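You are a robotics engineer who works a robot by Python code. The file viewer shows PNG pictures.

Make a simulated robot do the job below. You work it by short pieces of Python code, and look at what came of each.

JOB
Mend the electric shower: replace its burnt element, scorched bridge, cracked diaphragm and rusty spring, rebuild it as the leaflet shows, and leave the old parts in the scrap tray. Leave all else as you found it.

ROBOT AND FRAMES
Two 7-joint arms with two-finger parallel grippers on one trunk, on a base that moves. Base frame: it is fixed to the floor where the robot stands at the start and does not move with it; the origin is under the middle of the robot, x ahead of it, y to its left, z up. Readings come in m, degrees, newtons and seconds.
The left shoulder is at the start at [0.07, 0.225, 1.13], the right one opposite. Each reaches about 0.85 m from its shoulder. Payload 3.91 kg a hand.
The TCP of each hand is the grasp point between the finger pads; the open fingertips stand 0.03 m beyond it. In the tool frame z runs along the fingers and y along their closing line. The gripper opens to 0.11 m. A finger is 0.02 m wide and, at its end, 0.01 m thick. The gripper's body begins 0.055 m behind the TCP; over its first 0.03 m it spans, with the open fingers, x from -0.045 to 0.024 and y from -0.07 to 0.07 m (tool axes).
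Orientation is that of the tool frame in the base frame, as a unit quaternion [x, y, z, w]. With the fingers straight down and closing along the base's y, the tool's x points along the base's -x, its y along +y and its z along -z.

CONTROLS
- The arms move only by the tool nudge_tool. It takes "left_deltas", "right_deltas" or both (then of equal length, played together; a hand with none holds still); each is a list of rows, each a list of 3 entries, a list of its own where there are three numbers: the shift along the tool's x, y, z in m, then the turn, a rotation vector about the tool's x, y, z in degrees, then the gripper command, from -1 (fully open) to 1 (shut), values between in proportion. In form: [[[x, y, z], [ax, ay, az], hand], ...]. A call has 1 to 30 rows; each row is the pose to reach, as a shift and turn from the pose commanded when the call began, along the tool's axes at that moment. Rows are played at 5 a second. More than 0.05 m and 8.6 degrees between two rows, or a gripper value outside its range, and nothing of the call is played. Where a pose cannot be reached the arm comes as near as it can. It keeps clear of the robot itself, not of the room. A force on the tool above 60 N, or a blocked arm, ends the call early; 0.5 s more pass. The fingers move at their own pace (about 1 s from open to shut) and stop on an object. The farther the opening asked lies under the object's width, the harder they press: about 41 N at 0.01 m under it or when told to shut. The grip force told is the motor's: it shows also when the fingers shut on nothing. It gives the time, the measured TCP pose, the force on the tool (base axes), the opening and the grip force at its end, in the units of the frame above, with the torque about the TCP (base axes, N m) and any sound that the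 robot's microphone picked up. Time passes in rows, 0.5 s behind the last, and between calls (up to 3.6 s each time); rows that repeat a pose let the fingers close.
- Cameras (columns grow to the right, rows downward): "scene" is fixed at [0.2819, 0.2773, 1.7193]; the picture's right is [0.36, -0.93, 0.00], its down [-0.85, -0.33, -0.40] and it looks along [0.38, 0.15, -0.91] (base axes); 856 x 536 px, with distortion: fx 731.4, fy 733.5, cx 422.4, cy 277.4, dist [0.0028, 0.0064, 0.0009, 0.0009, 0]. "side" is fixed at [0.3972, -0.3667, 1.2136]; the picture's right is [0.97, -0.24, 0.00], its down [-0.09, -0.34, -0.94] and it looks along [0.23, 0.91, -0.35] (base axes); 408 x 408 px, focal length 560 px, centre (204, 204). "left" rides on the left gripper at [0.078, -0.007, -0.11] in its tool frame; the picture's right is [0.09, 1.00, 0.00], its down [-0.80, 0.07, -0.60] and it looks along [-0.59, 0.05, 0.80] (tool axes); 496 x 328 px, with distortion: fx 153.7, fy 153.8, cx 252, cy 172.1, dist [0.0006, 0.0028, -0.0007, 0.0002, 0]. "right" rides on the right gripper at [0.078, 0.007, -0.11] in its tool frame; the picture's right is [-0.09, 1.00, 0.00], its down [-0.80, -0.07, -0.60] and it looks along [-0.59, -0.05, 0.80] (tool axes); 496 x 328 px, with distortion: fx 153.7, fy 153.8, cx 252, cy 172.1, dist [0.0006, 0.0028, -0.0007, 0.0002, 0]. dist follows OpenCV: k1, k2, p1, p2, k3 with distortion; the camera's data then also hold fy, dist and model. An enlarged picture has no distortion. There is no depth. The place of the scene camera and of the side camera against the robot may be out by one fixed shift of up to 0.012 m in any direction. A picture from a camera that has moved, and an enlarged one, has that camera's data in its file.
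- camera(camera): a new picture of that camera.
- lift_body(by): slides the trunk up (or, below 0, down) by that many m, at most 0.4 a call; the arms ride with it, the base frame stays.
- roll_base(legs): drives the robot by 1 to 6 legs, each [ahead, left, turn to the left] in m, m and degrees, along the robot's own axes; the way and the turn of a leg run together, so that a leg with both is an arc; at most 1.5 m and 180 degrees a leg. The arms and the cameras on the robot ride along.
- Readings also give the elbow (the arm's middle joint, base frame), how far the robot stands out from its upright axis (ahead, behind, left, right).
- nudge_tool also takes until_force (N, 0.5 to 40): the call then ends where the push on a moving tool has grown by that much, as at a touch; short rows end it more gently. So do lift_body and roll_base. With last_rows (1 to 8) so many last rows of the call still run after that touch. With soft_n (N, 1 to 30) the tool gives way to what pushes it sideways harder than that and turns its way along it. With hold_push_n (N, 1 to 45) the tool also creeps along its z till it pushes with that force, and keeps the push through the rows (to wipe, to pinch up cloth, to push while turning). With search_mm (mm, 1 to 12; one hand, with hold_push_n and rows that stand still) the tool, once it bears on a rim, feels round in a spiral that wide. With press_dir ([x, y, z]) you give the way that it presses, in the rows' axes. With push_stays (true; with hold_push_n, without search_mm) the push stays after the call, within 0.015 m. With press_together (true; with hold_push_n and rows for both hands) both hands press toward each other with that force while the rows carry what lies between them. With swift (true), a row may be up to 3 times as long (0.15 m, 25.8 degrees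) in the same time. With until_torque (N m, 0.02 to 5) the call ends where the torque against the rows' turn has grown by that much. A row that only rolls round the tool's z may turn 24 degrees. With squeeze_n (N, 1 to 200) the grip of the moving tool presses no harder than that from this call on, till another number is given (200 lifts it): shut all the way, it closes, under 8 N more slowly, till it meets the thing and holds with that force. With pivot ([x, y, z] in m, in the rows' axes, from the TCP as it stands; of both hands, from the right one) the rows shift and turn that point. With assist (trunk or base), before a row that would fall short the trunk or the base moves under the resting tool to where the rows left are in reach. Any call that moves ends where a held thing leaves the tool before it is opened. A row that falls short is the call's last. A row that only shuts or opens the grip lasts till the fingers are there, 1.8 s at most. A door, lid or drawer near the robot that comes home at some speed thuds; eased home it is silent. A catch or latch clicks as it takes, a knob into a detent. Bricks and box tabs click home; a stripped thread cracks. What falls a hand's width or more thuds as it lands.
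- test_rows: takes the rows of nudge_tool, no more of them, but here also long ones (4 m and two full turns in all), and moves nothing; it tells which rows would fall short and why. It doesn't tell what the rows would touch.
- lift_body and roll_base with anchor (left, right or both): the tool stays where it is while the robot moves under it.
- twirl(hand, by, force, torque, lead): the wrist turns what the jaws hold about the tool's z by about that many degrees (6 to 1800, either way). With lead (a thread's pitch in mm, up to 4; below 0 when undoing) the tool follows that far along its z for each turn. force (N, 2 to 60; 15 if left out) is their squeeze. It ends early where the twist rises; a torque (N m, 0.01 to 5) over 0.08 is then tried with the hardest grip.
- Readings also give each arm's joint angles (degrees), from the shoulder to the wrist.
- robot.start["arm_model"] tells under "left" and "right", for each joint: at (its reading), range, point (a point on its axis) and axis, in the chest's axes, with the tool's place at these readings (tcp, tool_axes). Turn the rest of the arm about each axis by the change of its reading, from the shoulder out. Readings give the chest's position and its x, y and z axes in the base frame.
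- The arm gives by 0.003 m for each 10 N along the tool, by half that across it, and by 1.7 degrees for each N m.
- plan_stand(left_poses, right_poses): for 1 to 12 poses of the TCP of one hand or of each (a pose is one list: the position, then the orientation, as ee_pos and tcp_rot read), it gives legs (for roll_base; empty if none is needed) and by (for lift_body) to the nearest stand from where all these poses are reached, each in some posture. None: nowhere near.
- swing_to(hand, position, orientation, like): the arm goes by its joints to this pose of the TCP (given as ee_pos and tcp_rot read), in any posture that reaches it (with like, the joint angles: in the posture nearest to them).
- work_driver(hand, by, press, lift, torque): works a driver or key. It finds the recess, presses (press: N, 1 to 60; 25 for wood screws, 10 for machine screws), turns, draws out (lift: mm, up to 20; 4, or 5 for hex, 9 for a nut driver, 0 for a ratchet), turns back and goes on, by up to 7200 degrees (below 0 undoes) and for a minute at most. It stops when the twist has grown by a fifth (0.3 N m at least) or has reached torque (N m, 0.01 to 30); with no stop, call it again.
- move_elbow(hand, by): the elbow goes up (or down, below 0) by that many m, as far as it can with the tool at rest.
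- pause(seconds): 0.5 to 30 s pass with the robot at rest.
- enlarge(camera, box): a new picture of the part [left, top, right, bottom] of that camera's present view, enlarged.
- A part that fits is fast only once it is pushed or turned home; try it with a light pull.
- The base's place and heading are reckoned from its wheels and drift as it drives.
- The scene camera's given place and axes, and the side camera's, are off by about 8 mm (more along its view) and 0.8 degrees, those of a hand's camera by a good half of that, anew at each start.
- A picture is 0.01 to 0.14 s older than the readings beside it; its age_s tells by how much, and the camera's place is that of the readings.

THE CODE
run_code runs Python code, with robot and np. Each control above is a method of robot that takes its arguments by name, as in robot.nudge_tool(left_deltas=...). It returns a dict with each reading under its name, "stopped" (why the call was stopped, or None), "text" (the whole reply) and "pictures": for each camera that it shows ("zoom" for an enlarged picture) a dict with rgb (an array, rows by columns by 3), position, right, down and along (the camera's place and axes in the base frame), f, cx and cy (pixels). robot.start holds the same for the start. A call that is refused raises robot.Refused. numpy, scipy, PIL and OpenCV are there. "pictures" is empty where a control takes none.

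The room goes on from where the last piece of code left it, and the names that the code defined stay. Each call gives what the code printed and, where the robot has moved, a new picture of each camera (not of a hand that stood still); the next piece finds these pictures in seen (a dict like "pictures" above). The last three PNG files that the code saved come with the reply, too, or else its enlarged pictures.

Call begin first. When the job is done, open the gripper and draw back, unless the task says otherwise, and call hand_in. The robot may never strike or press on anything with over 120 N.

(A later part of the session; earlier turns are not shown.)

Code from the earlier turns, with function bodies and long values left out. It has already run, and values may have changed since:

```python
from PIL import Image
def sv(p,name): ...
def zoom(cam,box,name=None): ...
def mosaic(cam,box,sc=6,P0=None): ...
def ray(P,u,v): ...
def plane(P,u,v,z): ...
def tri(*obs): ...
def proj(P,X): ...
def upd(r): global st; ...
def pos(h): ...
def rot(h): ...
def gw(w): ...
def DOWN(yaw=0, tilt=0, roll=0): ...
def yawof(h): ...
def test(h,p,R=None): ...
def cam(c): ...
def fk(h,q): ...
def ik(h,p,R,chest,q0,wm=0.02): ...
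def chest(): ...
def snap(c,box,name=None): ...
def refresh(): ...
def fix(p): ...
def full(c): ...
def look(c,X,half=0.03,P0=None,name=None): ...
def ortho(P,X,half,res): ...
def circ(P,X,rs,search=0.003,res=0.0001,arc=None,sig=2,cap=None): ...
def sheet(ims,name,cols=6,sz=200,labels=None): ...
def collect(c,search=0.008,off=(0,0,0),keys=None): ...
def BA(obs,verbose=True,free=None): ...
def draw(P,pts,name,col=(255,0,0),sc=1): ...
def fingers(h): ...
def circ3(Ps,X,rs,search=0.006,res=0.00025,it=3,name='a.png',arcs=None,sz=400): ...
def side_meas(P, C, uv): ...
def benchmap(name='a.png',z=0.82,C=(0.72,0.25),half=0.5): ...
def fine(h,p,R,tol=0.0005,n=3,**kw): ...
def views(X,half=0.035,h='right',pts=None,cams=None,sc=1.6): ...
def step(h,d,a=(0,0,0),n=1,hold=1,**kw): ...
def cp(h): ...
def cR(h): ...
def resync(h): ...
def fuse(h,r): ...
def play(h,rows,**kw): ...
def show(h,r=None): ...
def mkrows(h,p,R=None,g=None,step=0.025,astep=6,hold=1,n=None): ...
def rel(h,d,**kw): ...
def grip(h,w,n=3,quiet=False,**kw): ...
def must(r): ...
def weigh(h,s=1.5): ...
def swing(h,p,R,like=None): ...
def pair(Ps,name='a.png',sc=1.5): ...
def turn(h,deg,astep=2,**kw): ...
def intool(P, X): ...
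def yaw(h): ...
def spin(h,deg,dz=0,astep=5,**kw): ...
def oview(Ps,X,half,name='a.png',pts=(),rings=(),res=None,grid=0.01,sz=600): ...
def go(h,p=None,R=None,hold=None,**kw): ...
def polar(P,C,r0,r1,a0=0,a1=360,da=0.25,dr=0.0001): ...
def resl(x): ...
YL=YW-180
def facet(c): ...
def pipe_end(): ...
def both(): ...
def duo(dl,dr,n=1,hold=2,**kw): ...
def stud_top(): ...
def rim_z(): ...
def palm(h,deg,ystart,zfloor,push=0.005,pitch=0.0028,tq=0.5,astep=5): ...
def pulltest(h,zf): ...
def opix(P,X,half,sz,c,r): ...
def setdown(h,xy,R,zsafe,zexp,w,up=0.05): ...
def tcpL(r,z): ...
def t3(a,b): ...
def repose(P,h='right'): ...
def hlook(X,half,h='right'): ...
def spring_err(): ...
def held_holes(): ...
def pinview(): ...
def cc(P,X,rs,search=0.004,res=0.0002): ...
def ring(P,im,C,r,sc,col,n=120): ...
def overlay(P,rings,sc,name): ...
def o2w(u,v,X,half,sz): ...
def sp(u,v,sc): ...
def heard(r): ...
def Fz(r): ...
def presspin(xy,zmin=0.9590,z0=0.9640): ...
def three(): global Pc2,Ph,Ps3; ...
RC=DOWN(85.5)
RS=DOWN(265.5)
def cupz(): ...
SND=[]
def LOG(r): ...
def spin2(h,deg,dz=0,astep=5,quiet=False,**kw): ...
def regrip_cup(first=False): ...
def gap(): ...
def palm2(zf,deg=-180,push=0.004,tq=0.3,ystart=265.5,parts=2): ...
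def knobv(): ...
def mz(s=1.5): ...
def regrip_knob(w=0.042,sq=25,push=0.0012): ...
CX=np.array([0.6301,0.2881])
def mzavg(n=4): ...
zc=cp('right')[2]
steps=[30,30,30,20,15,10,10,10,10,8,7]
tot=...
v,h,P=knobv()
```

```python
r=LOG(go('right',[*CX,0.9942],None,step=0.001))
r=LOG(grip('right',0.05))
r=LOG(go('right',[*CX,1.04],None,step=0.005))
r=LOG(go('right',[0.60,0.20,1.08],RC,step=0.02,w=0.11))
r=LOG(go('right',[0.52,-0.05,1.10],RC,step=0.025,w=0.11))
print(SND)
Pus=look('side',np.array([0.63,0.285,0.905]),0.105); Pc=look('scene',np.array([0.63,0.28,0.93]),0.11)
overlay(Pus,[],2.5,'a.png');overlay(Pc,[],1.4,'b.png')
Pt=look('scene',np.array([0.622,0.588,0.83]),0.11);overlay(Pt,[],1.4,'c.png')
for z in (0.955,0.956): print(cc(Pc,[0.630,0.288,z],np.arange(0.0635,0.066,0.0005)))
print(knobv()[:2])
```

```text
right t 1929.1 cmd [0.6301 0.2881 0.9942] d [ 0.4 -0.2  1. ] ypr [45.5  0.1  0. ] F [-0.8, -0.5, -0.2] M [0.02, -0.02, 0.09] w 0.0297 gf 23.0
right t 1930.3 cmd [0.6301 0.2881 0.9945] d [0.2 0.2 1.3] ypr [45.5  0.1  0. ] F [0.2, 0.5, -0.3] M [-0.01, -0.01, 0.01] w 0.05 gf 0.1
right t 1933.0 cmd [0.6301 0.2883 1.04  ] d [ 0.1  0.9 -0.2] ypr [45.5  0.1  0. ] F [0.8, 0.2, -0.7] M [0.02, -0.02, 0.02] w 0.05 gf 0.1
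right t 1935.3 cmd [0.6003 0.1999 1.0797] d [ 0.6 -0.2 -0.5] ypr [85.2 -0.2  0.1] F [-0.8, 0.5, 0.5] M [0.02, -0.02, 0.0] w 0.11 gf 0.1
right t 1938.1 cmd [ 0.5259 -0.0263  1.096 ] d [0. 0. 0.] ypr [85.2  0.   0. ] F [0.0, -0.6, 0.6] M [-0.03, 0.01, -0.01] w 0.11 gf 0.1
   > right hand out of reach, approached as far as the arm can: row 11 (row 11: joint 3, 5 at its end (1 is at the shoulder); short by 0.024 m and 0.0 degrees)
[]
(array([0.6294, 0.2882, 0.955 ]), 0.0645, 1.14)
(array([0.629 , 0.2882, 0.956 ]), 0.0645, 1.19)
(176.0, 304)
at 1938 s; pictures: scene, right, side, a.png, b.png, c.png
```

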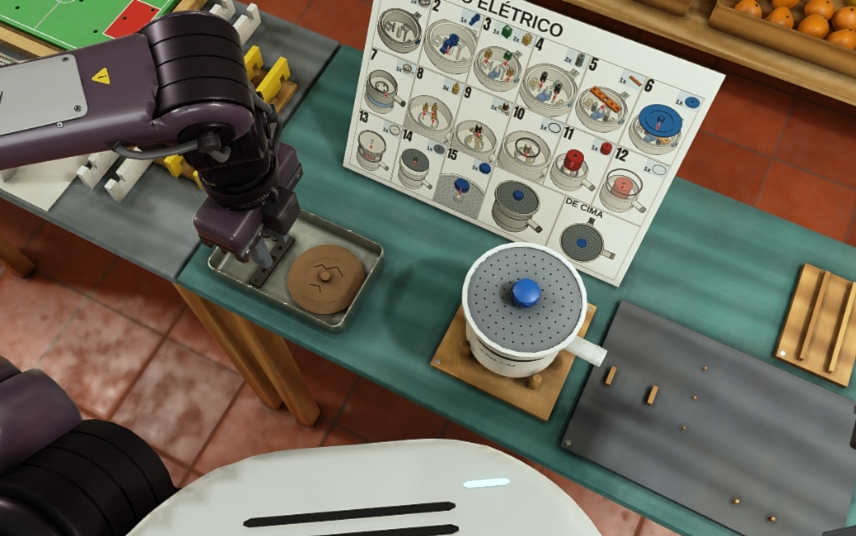

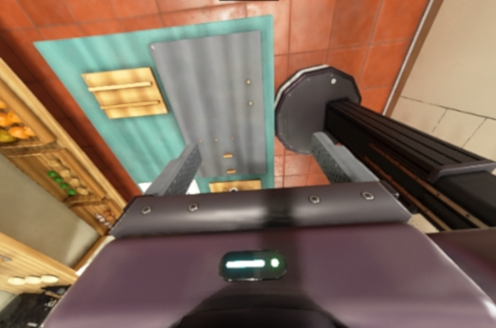

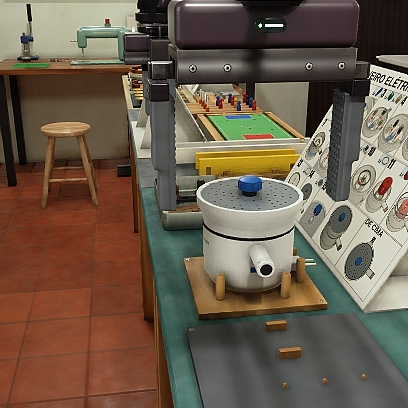

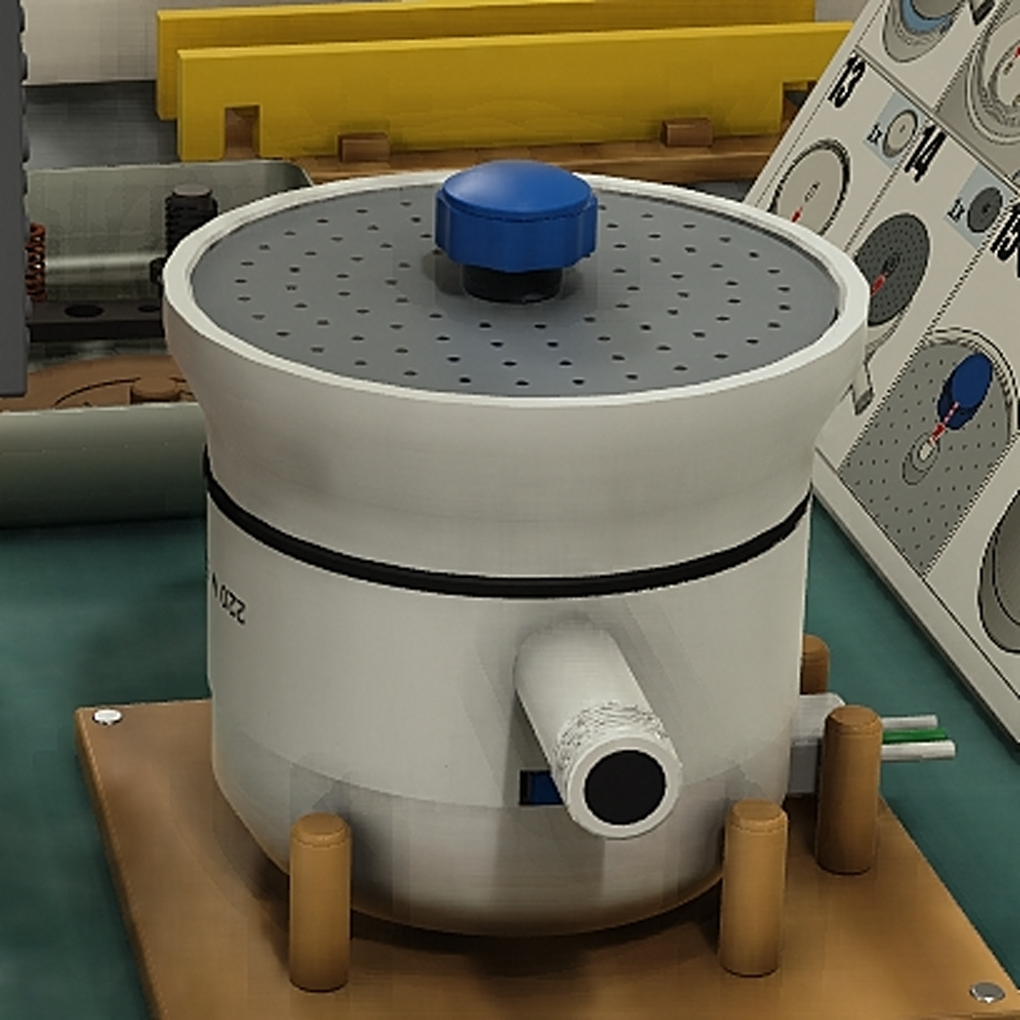

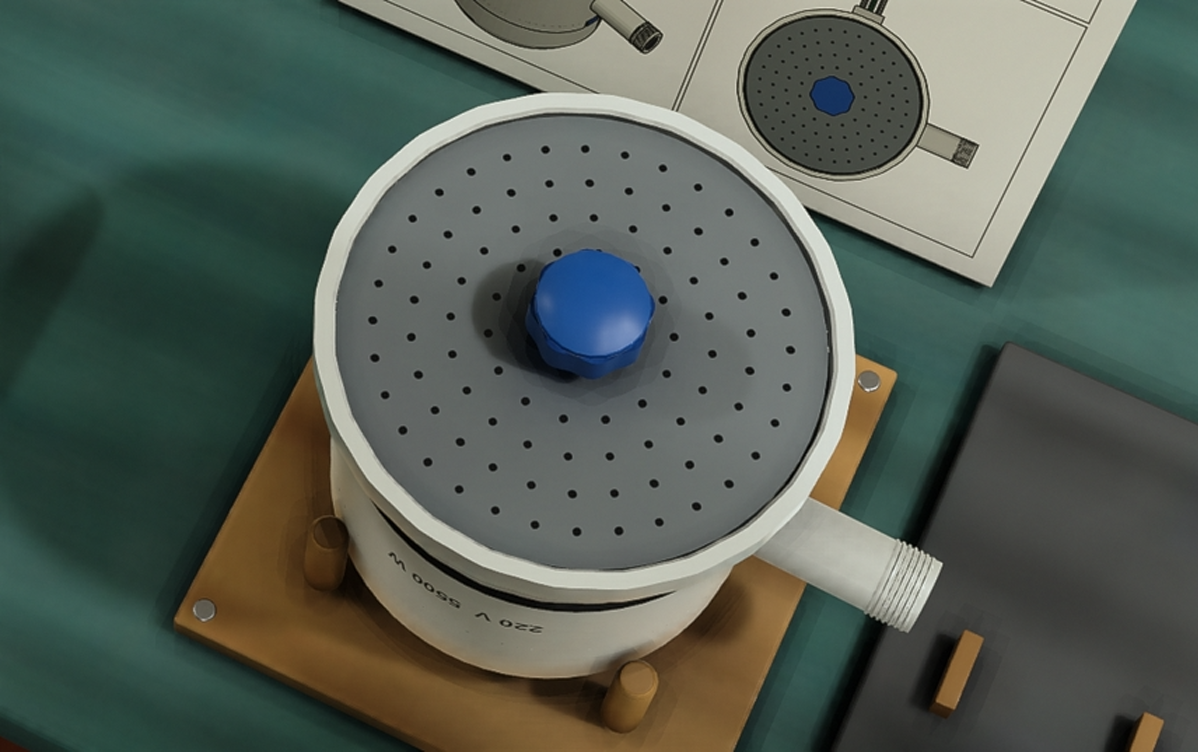

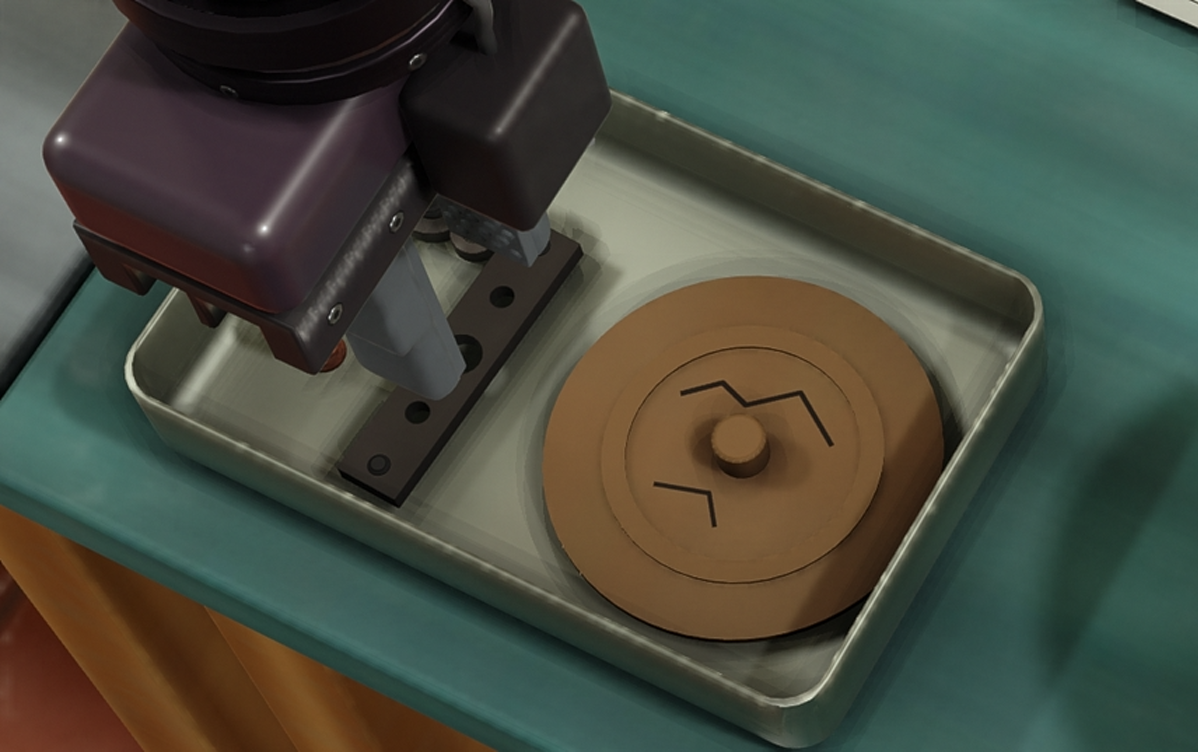

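```python
print(test('left',[0.50,0.66,1.10],DOWN(YL)))
r=LOG(go('left',[0.52,0.66,1.09],DOWN(YL),step=0.015,w=0.11))
r=LOG(go('left',[0.50,0.72,1.09],DOWN(YL),step=0.015,w=0.11))
Pt=look('scene',np.array([0.622,0.588,0.83]),0.12);overlay(Pt,[],1.4,'c.png')
A=robot.start['pictures']['scene']['rgb']; B=robot.camera(camera='scene')['pictures']['scene']['rgb']
Image.fromarray(np.vstack([A,B])).resize((1284,1608),Image.BICUBIC).save('a.png')
A=robot.start['pictures']['side']['rgb']; B=robot.camera(camera='side')['pictures']['side']['rgb']
Image.fromarray(np.hstack([A,B])).resize((1632,816),Image.BICUBIC).save('b.png')
```

```text
left hand would fall short: row 2, 3 (row 2: joint 3, 5 at its end (1 is at the shoulder); short by 0.042 m and 0.0 degrees; another posture of the arm reaches the last pose; with assist the robot looks for a place from which the rows are in reach)
left t 1939.4 cmd [0.5449 0.5983 1.0592] d [0. 0. 0.] ypr [-94.5  -0.2  -0.1] F [0.4, -0.6, 0.1] M [-0.01, -0.04, 0.03] w 0.1096 gf 0.1
   > left hand out of reach, approached as far as the arm can: row 4 (row 4: joint 3, 5 at its end (1 is at the shoulder); short by 0.015 m and 0.0 degrees)
left t 1939.7 cmd [0.545  0.5987 1.06  ] d [0. 0. 0.] ypr [-94.5  -0.2  -0.1] F [-0.2, -0.5, -0.4] M [0.01, -0.02, 0.01] w 0.1096 gf 0.1
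   > left hand out of reach, approached as far as the arm can: row 1 (row 1: joint 3, 5 at its end (1 is at the shoulder); short by 0.013 m and 0.0 degrees)
at 1940 s; pictures: scene, left, side, c.png, a.png, b.png
```

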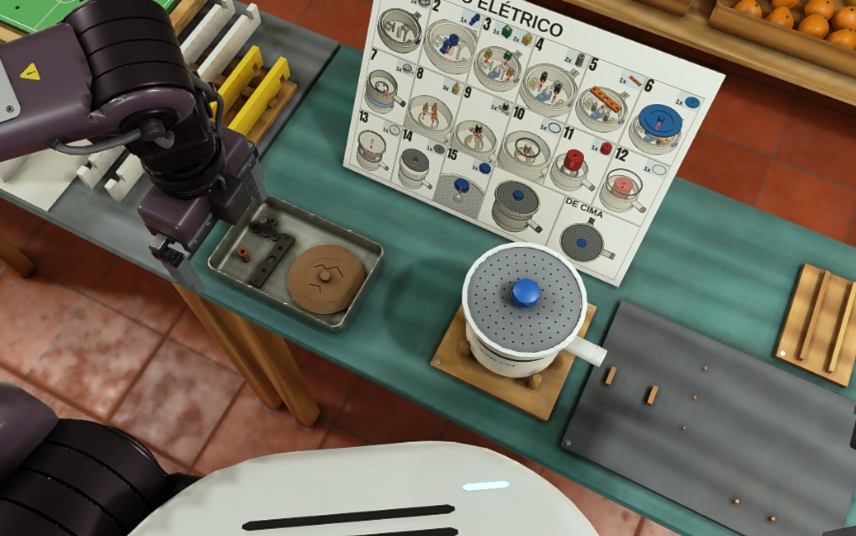

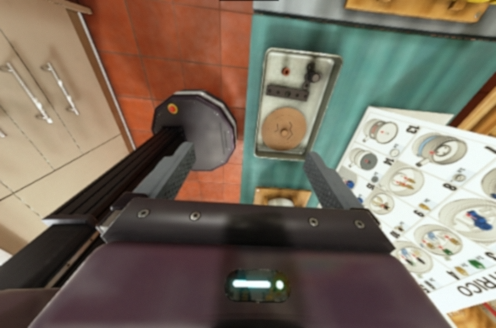

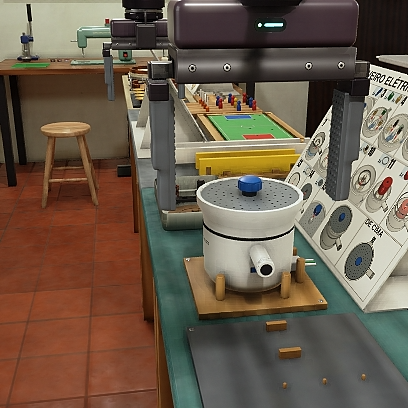

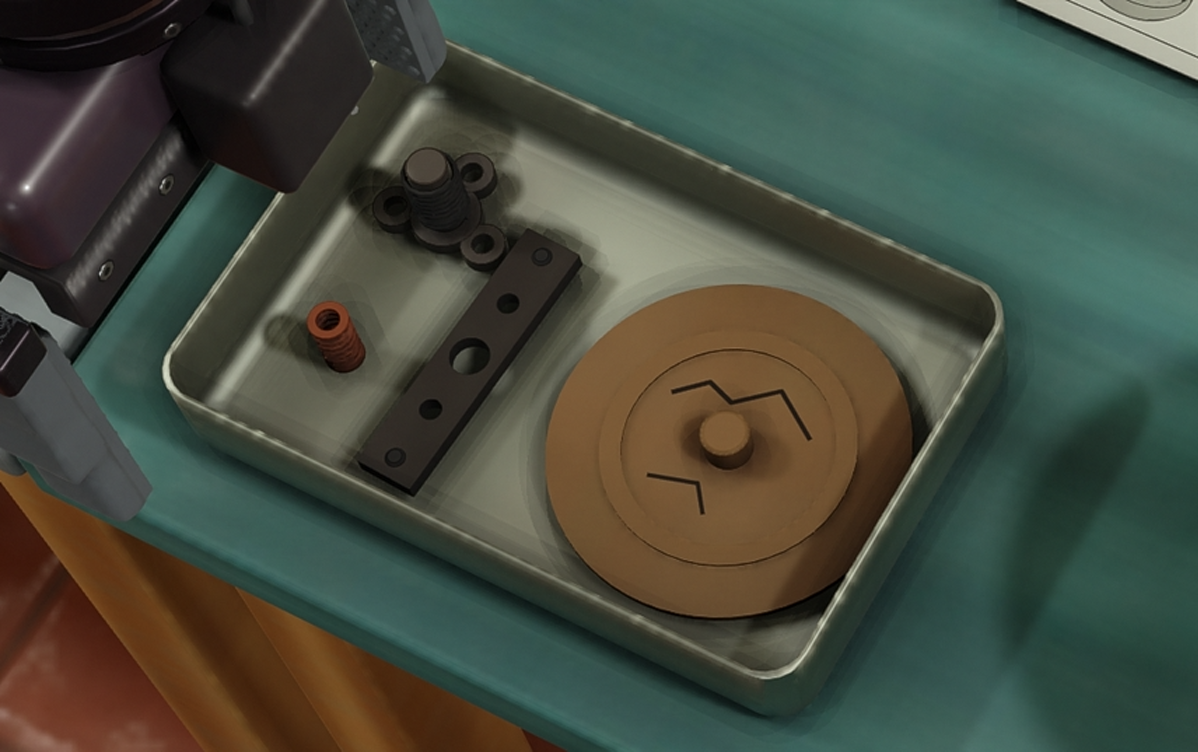

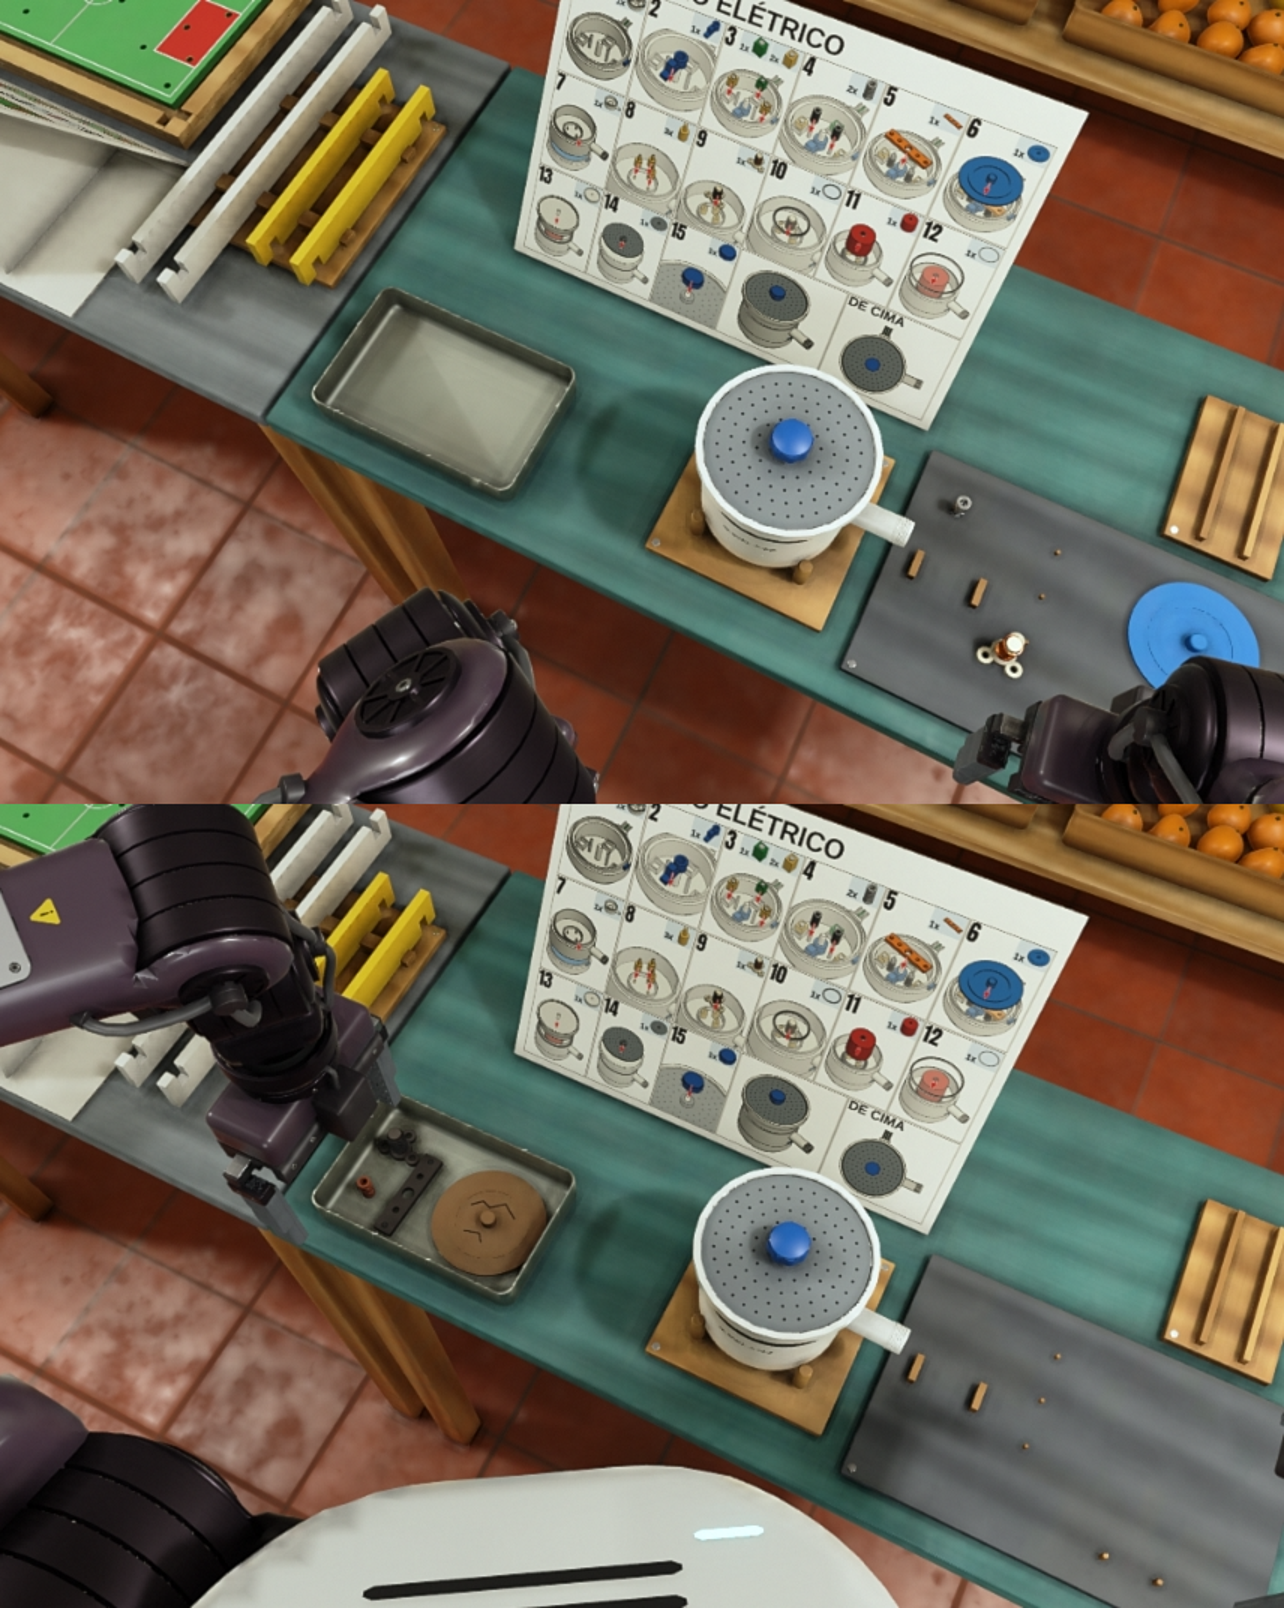

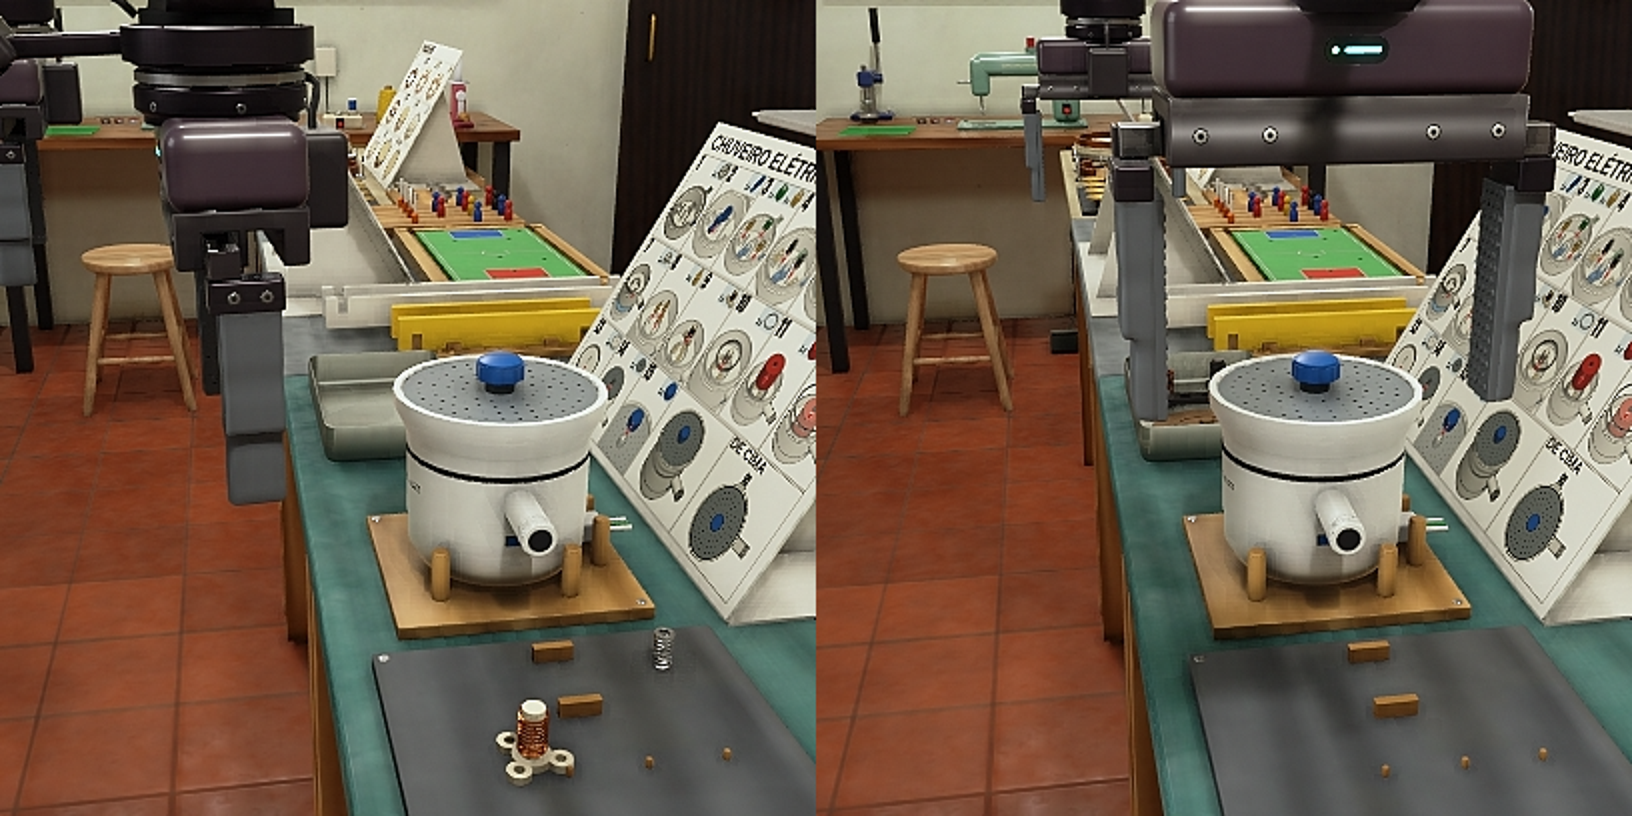

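```python
r=LOG(robot.roll_base(legs=[[-0.15,0,0]]))
print(r['stopped'],r['robot x, y, heading'],r['left_ee_pos'],r['right_ee_pos'],r['left_grip_width'],r['right_grip_width'])
r=LOG(robot.pause(seconds=2))
print(knobv()[:2],SND)
Pus=look('side',np.array([0.63,0.285,0.905]),0.105);overlay(Pus,[],2,'a.png')
```

```text
None [0.0317, 0.2617, 0.5] [0.3951, 0.5963, 1.0594] [0.3749, -0.0283, 1.0987] 0.1096 0.11
(176.0, 304) []
at 1944 s; pictures: scene, right, left, side, a.png
```

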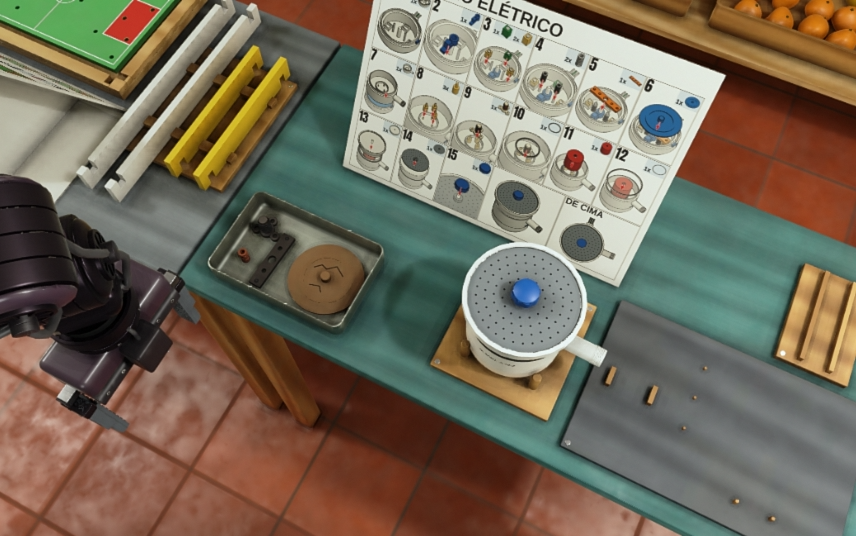

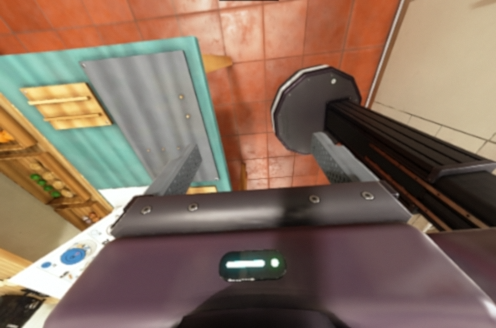

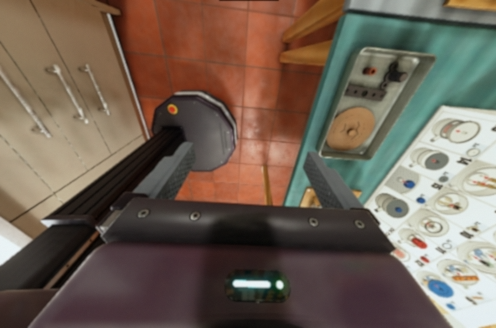

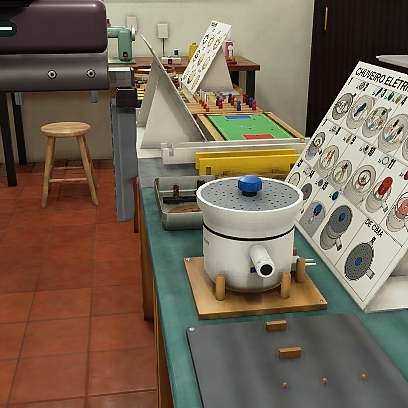

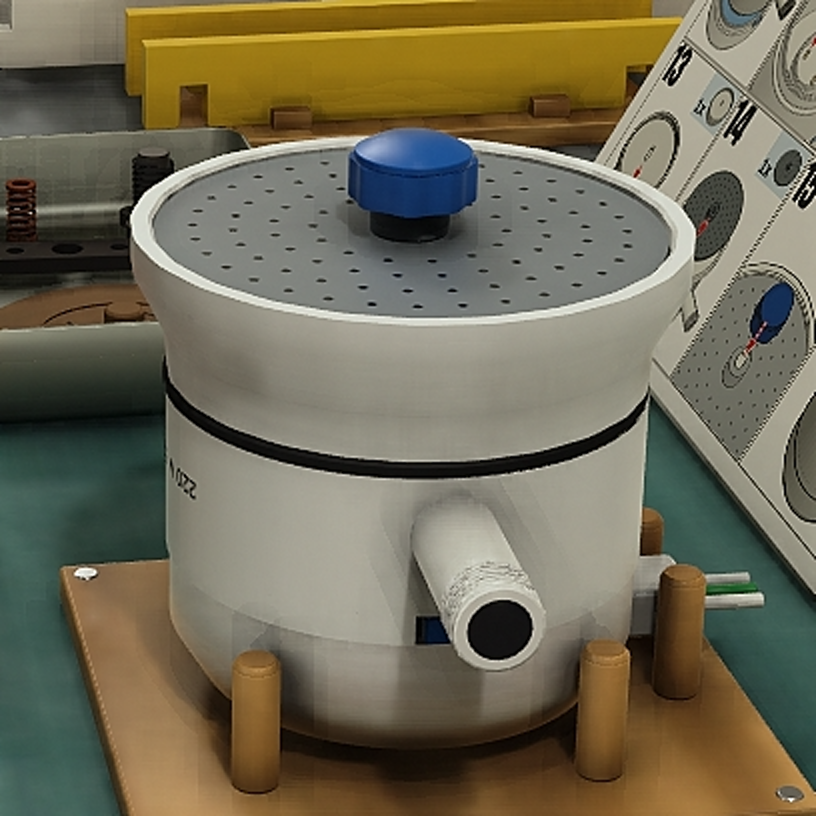

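Request:
hand_in()

```text
Handed in.
```

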